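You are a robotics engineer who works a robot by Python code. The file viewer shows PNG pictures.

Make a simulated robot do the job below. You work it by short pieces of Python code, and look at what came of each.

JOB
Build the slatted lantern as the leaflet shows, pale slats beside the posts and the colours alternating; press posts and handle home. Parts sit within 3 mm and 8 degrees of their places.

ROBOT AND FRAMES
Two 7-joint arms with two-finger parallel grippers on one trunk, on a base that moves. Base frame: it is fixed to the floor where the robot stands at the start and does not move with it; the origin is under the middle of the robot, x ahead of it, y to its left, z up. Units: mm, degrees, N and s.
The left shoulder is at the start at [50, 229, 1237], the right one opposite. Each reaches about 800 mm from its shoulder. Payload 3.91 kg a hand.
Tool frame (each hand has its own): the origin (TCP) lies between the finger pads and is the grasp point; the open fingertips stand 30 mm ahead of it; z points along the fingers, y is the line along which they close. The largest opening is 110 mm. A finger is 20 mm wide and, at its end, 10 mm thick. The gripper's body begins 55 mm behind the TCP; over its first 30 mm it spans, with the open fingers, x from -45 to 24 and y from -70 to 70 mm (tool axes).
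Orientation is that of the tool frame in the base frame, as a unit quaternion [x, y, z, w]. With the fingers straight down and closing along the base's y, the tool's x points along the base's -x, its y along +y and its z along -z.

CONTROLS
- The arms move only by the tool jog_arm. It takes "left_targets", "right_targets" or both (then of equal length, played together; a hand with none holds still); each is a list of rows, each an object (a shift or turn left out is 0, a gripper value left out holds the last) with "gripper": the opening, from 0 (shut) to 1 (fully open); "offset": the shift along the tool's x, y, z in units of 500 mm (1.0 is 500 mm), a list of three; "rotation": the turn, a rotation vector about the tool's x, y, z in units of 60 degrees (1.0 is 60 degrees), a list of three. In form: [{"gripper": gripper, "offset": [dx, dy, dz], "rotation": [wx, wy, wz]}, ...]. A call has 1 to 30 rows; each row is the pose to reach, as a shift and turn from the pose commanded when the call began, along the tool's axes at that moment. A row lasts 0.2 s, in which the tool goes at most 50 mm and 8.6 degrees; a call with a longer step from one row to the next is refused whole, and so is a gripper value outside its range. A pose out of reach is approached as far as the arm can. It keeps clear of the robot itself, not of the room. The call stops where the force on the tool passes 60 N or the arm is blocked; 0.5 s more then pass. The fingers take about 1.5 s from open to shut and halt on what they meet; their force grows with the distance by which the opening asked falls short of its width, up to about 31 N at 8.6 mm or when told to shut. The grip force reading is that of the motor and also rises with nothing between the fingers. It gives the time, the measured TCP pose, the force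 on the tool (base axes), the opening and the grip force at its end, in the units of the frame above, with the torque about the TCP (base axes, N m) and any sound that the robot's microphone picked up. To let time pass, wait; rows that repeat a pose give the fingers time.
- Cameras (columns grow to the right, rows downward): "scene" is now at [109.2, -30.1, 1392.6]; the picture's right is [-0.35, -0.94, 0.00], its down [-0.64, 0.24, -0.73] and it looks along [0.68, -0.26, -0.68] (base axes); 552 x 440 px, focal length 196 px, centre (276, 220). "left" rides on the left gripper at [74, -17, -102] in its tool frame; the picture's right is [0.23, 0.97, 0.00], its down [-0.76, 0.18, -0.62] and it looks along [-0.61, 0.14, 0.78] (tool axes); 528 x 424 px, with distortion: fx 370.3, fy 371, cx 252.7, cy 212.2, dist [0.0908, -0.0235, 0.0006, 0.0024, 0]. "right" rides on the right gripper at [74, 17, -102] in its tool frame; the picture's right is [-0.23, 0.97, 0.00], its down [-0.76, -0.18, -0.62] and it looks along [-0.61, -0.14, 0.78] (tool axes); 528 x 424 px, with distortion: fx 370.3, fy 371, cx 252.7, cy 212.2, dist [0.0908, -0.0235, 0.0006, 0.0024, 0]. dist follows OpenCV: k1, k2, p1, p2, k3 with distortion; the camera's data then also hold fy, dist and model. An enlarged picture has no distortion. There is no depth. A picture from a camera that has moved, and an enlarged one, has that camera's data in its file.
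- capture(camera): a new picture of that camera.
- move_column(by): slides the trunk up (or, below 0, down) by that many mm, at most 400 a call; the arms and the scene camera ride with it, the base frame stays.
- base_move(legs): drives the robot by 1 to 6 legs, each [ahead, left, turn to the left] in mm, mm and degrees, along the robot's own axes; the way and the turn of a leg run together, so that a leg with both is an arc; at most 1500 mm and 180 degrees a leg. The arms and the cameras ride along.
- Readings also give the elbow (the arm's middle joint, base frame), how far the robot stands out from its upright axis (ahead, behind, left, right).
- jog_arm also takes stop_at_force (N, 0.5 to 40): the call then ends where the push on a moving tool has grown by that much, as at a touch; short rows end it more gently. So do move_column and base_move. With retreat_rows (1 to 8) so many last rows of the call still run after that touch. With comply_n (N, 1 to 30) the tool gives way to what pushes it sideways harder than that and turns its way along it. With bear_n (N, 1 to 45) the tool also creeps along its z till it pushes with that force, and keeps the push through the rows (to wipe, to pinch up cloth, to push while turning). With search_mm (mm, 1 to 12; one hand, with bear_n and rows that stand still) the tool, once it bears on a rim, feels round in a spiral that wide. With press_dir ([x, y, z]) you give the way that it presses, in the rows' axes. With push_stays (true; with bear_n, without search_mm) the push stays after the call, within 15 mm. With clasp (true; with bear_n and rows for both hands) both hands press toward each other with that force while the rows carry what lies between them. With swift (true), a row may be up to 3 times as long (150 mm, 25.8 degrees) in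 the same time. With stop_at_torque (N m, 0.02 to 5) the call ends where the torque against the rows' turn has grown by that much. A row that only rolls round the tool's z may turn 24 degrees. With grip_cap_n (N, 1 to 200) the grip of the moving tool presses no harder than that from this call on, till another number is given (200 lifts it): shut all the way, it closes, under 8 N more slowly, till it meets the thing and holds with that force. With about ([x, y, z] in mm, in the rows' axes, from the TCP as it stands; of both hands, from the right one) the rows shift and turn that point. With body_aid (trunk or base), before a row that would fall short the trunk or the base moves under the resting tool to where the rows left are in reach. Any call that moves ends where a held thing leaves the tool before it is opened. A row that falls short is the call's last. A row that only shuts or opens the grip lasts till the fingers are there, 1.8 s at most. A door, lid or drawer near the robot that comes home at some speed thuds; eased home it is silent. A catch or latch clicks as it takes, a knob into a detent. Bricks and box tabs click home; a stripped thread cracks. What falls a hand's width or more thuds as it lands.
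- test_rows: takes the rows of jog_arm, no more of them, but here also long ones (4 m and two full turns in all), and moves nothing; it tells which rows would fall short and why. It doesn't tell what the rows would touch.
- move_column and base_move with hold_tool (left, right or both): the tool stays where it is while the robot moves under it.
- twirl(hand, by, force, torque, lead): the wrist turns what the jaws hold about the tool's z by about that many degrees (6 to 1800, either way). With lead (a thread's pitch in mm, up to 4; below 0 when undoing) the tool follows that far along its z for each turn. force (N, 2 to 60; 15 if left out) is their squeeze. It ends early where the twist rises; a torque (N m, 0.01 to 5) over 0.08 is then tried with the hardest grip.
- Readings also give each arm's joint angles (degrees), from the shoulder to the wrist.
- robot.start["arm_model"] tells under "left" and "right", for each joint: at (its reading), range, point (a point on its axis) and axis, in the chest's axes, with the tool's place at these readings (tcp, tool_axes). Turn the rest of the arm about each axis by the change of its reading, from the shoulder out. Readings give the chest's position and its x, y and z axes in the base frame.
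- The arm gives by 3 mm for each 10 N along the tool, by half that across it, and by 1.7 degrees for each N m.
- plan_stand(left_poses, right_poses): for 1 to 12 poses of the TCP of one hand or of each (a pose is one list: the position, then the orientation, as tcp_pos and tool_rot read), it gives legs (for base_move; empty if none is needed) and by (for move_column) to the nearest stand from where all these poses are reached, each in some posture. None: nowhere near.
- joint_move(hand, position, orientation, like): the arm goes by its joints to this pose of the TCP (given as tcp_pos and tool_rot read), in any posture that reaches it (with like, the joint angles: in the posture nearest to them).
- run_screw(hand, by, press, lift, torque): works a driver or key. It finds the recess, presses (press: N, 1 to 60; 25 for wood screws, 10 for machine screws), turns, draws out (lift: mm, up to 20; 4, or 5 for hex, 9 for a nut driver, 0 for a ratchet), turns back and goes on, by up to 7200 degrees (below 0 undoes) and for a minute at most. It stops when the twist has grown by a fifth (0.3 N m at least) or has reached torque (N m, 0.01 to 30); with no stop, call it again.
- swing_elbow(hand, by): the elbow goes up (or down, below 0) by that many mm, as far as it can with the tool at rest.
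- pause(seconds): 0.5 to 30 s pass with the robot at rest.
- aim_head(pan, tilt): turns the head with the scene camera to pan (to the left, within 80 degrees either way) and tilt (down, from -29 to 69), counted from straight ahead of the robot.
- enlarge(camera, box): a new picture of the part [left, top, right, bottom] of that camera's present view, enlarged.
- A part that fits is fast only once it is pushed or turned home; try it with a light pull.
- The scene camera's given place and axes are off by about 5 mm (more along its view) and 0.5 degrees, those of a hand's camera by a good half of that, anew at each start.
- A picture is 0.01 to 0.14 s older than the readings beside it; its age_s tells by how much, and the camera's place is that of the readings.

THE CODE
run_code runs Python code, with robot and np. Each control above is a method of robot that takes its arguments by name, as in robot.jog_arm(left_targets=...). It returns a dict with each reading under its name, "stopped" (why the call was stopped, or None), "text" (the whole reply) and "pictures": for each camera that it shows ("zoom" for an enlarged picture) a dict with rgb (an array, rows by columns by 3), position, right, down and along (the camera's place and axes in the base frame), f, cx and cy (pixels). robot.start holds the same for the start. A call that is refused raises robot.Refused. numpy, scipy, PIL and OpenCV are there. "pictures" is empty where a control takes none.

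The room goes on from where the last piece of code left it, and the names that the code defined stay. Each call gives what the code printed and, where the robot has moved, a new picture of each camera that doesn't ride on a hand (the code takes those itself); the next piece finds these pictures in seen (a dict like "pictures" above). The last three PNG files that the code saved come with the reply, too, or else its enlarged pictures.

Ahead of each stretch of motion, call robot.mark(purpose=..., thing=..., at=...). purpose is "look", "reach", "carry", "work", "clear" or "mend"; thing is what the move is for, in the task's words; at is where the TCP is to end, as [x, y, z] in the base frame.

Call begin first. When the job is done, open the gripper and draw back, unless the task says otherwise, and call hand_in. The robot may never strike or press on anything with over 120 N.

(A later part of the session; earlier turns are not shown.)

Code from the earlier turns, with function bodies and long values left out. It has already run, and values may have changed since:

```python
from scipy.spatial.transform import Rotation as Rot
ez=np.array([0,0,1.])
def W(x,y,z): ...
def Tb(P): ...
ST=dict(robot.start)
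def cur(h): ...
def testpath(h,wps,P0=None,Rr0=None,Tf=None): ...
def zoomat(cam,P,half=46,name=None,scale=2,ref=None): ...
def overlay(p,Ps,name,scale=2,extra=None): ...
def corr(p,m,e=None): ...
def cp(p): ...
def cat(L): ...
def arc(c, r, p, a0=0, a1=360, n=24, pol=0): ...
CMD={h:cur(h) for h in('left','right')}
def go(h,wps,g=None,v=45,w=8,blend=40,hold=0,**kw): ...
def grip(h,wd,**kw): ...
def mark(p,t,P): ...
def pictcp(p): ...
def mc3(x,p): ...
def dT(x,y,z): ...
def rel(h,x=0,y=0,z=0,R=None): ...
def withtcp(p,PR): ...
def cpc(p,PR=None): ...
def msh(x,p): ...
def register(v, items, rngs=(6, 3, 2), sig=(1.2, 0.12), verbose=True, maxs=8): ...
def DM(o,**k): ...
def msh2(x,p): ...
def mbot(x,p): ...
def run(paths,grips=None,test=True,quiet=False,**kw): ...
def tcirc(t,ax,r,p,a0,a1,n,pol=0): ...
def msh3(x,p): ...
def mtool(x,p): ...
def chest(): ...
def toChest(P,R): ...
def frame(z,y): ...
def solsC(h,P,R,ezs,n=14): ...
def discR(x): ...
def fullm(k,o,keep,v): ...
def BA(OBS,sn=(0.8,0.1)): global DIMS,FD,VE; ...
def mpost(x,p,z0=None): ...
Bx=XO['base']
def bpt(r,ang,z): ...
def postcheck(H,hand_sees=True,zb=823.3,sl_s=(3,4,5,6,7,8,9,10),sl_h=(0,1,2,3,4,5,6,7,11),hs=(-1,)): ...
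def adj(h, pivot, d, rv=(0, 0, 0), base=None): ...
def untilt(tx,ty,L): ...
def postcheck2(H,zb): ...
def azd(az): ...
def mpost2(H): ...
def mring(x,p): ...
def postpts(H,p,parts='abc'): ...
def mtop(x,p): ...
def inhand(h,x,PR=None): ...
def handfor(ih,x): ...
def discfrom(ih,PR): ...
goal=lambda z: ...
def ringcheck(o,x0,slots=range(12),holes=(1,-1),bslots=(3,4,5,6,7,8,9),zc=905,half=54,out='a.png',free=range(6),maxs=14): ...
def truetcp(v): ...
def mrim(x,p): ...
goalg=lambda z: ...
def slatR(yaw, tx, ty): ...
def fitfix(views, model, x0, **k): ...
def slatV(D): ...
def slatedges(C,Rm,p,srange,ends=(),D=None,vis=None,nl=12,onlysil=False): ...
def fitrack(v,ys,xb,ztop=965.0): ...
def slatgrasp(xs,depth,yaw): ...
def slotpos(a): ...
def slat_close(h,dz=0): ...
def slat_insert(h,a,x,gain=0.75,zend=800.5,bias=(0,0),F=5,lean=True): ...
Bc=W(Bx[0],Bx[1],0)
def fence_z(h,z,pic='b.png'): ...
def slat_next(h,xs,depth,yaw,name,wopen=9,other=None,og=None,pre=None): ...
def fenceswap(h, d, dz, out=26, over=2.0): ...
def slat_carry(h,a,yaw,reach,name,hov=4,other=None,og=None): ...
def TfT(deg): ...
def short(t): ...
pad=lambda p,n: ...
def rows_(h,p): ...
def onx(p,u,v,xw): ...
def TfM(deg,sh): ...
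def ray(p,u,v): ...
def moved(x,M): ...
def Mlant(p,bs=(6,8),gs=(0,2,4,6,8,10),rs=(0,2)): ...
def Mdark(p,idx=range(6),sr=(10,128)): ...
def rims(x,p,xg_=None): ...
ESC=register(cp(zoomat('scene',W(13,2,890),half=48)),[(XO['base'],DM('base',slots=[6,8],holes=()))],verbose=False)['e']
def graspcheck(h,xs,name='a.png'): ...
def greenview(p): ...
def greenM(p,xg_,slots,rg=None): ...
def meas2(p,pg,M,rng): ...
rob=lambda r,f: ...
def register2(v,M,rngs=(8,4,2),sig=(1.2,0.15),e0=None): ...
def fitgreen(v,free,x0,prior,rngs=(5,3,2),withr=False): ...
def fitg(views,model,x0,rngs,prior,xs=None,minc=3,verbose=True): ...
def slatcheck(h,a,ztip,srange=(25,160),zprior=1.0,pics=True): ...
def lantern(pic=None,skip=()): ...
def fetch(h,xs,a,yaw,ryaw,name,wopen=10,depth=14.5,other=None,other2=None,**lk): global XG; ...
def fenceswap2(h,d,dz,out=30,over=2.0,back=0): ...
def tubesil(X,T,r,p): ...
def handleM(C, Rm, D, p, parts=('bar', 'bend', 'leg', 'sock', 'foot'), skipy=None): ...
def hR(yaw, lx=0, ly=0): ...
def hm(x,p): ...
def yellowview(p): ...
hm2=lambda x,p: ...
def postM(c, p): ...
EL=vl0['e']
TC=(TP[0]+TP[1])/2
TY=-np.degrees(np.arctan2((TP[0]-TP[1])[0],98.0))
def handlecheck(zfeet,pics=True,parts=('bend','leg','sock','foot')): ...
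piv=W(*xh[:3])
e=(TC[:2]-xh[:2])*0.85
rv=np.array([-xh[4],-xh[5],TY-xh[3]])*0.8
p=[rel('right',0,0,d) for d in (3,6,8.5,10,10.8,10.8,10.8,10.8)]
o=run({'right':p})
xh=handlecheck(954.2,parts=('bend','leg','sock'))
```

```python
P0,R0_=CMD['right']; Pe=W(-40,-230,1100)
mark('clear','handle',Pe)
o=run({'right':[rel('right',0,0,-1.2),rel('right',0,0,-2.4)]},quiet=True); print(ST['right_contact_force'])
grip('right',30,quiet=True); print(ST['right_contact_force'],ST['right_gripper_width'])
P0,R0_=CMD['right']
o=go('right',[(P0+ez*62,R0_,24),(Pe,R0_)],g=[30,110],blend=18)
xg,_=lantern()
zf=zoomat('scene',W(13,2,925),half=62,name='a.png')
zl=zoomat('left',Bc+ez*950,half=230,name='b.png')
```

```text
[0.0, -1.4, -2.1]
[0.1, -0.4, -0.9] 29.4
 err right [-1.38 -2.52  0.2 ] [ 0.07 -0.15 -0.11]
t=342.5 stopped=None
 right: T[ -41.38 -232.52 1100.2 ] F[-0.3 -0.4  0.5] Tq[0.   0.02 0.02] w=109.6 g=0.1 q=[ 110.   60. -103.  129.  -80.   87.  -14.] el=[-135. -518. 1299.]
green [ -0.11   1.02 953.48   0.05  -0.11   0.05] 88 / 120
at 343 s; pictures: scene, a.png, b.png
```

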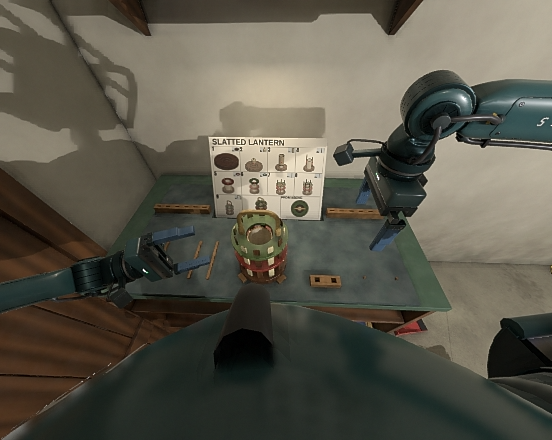

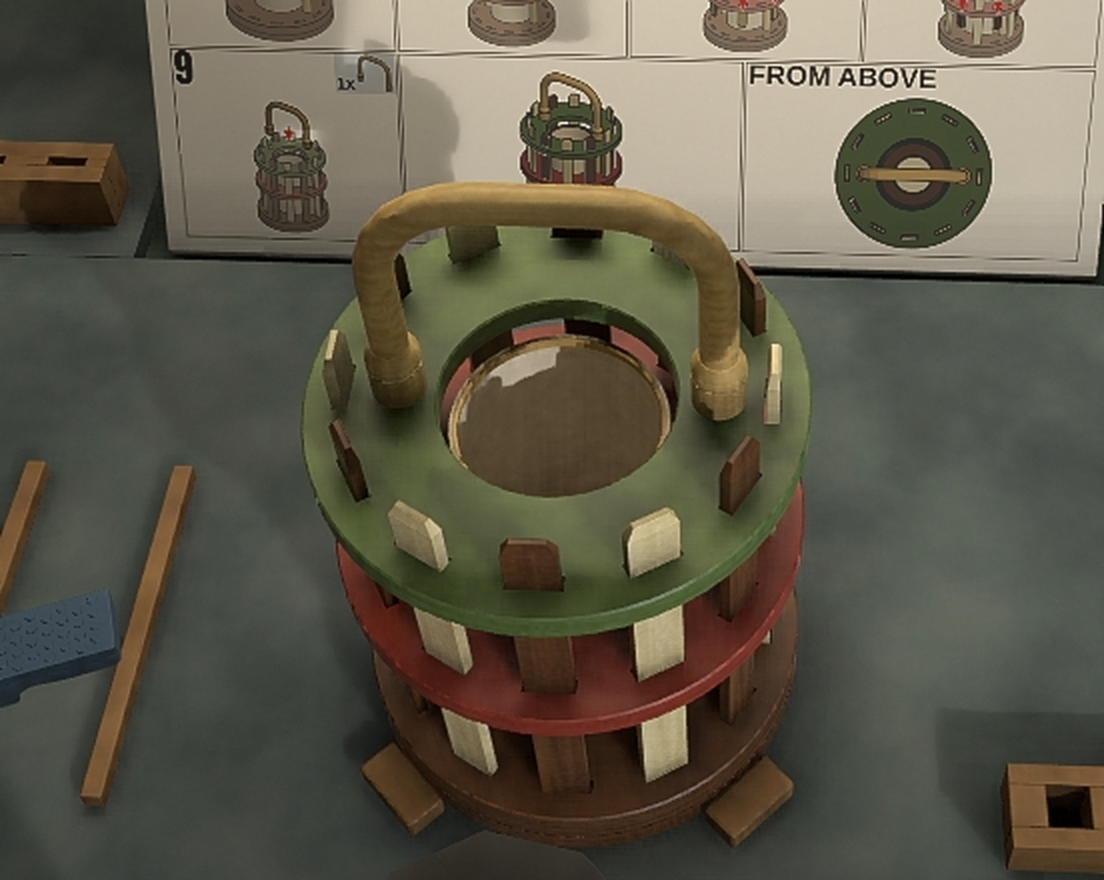

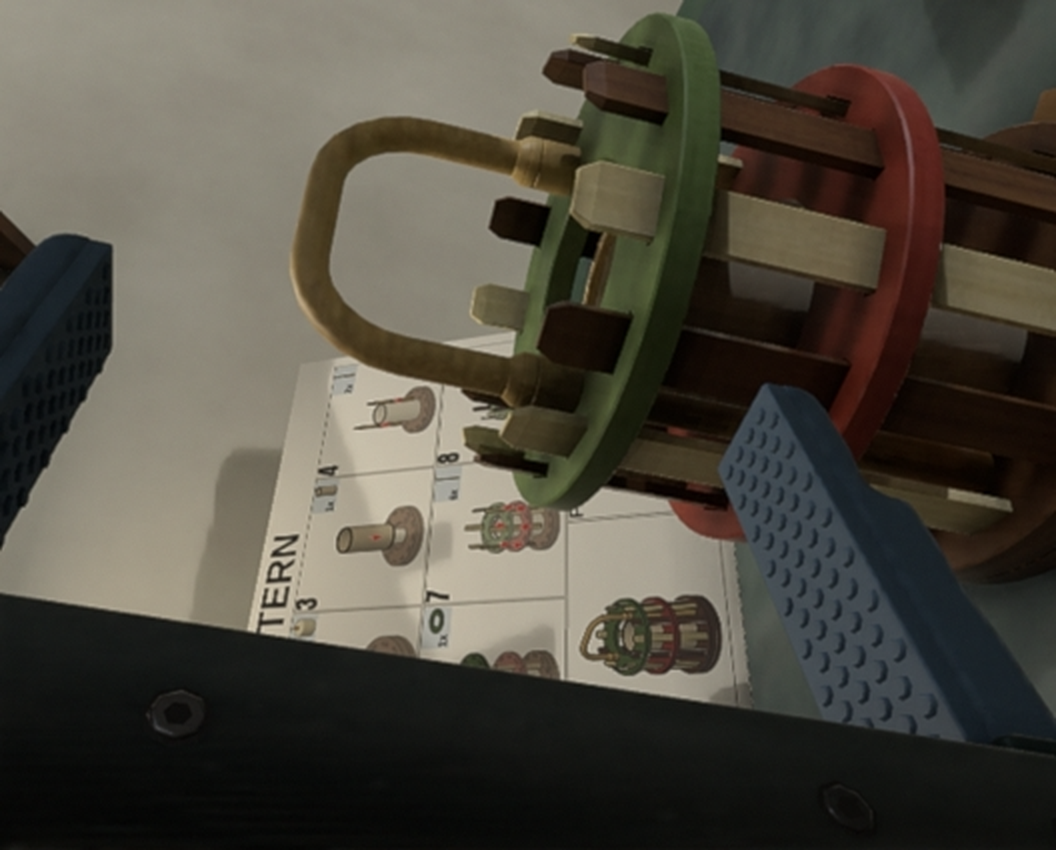

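```python
XG=np.r_[xg[:2],953.2,xg[3],0,0]
zs=cp(zoomat('scene',W(13,2,965),half=40)); vs=register2(zs,greenM(zs,XG,[]),e0=ESC,rngs=(5,3,2))
zl0=cpc(zoomat('left',Bc+ez*960,half=140)); vl=register2(zl0,greenM(zl0,XG,[]),rngs=(8,4,2),sig=(1,0.15),e0=EL)
Ms,Ml=[],[]
for k in range(12):
    s=Tb(slotpos(30*k)); x0=np.array([s[0],s[1],974.3])
    m=lambda x,p:slatedges(W(*x),slatR(30*k+XG[3],0,0),p,(8,17),('top',),None,(W(*x0),slatR(30*k+XG[3],0,0)),nl=4)
    x=fitg([vs,vl],m,x0,(6,3,2),[0.5,0.5,3],verbose=False); print(30*k,(x-x0).round(1),end='; '); Ms.append(m(x,vs)[0]); Ml.append(m(x,vl)[0])
overlay(vs,[np.vstack(Ms)],'a.png'); overlay(vl,[np.vstack(Ml)],'b.png')
print()
xh=handlecheck(954.2,pics=False,parts=('bar','bend','leg','sock'))
v=corr(cp(zoomat('scene',W(13,2,870),half=48)),ESC); vl2=corr(cpc(zoomat('left',Bc+ez*900,half=200)),vl['e'])
def ringm(x,p):
    c=W(x[0],x[1],x[2]); Q=Rot.from_rotvec(np.radians(dT(x[3],x[4],0))); A=cat([arc(c-ez*0.6,77.5,p,-55,55,22),arc(c-ez*9.6,77.5,p,-60,60,24)])
    return Q.apply(A[0]-c)+c,A[1],A[2],A[3]
xr=fitg([v,vl2],ringm,[Bx[0],Bx[1],891.3,0,0],(6,3,2),[1,1,2,2,4]); overlay(v,[ringm(xr,v)[0]],'c.png')
```

```text
0 [-0.2 -0.8  1.1]; 30 [-0.3 -0.3  0.8]; 60 [-0.  -0.1  0.8]; 90 [-0.3  0.1  0.6]; 120 [0.5 0.2 0.5]; 150 [-0.5  0.3  0.8]; 180 [-0.   0.2  0.7]; 210 [-0.1  0.3  0.7]; 240 [-0.7  0.5  0.8]; 270 [-0.6 -0.1  0.4]; 300 [-0.5 -0.3  0.9]; 330 [ 0.5 -1.4  0.4]; 
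reg [-0.    0.15  0.3   0.04 -0.06 -0.11] 81 [ 0.05  0.02 -1.83  0.03  0.03  0.02] 48
[ 13.19   1.89 954.44  -0.97  -0.07   0.03] sd [0.08 0.06 0.05 0.06 0.09 0.08] n 180 inl 171 med 0.29
foot minus tip 1 [  0.32   0.58 -10.81]
foot minus tip -1 [ -0.12   0.55 -10.77]
[ 13.11   2.08 891.91  -0.74  -0.72] sd [0.15 0.14 0.36 0.28 0.2 ] n 84 inl 66 med 0.33
at 343 s; pictures: a.png, b.png, c.png
```

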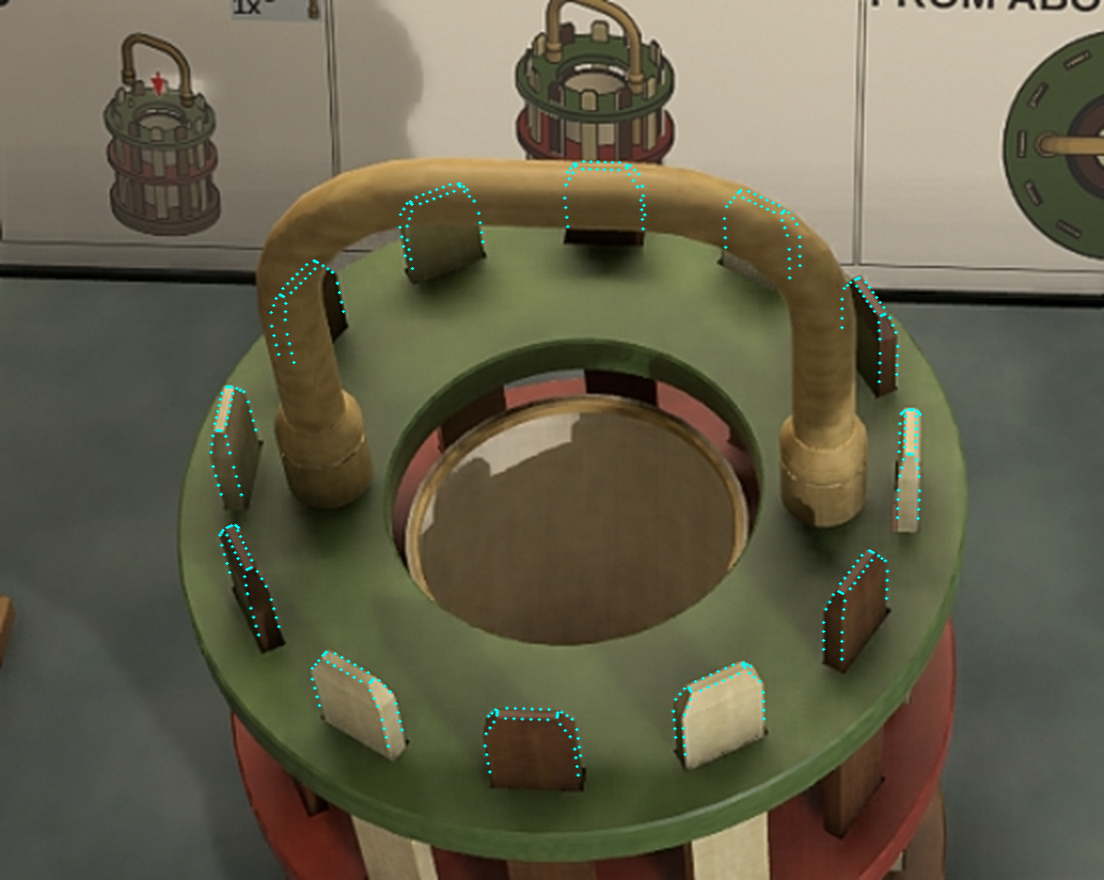

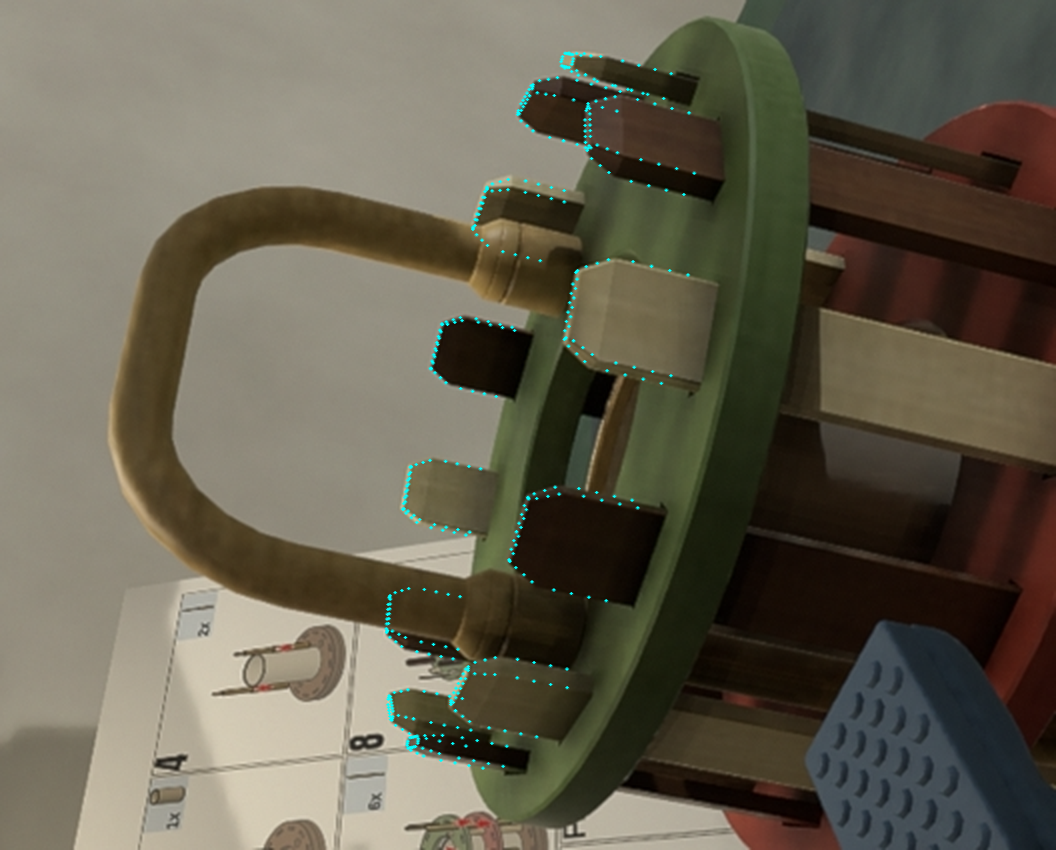

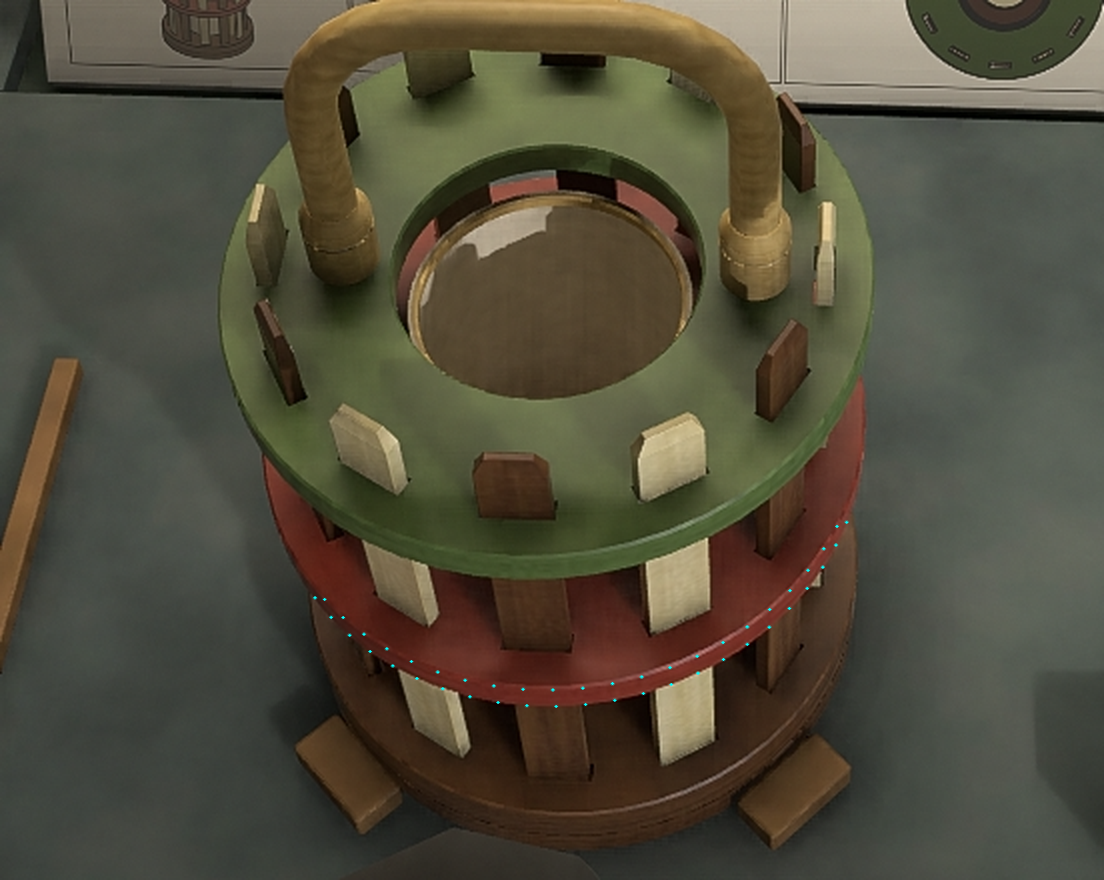

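```python
PL,RL=CMD['left']; Pe=W(-70,225,1010); Re=frame(azd(-74),-ez)
t=testpath('left',[(Pe,Re)],PL,RL); print(t)
if 'every row is in reach' in t:
    mark('clear','lantern',Pe)
    o=go('left',[(Pe,Re,30)])
z=zoomat('scene',W(40,0,900),half=170,name='a.png')
```

```text
every row is in reach
 err left [-0.58  4.16 -0.3 ] [ 0.32  0.11 -0.12]
t=343.7 stopped=None
 left: T[ -70.58  229.16 1009.7 ] F[-0.1  0.6 -0.2] Tq[-0.04  0.   -0.01] w=109.7 g=0.1 q=[  77.   73. -120.   96. -165.  -64.  -47.] el=[-340.  472. 1210.]
at 344 s; pictures: scene, a.png
```

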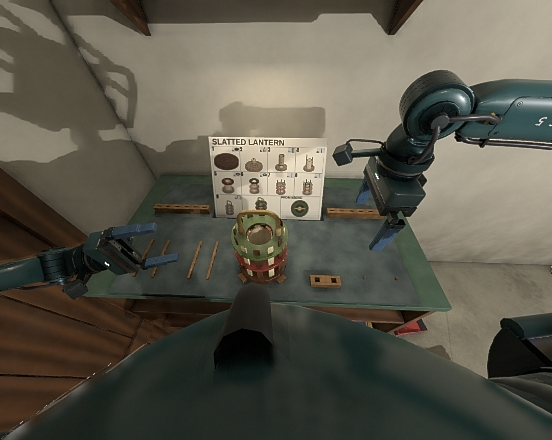

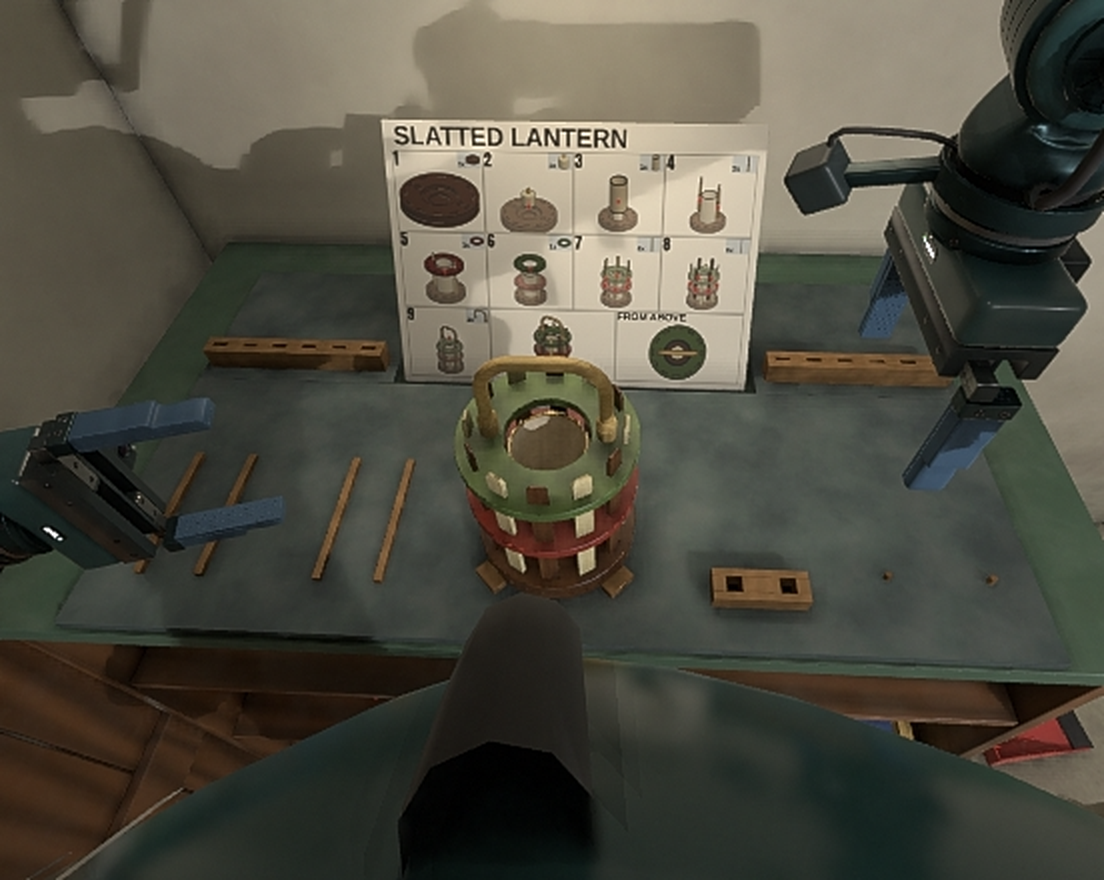

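Request:
hand_in()

```text
Handed in.
```

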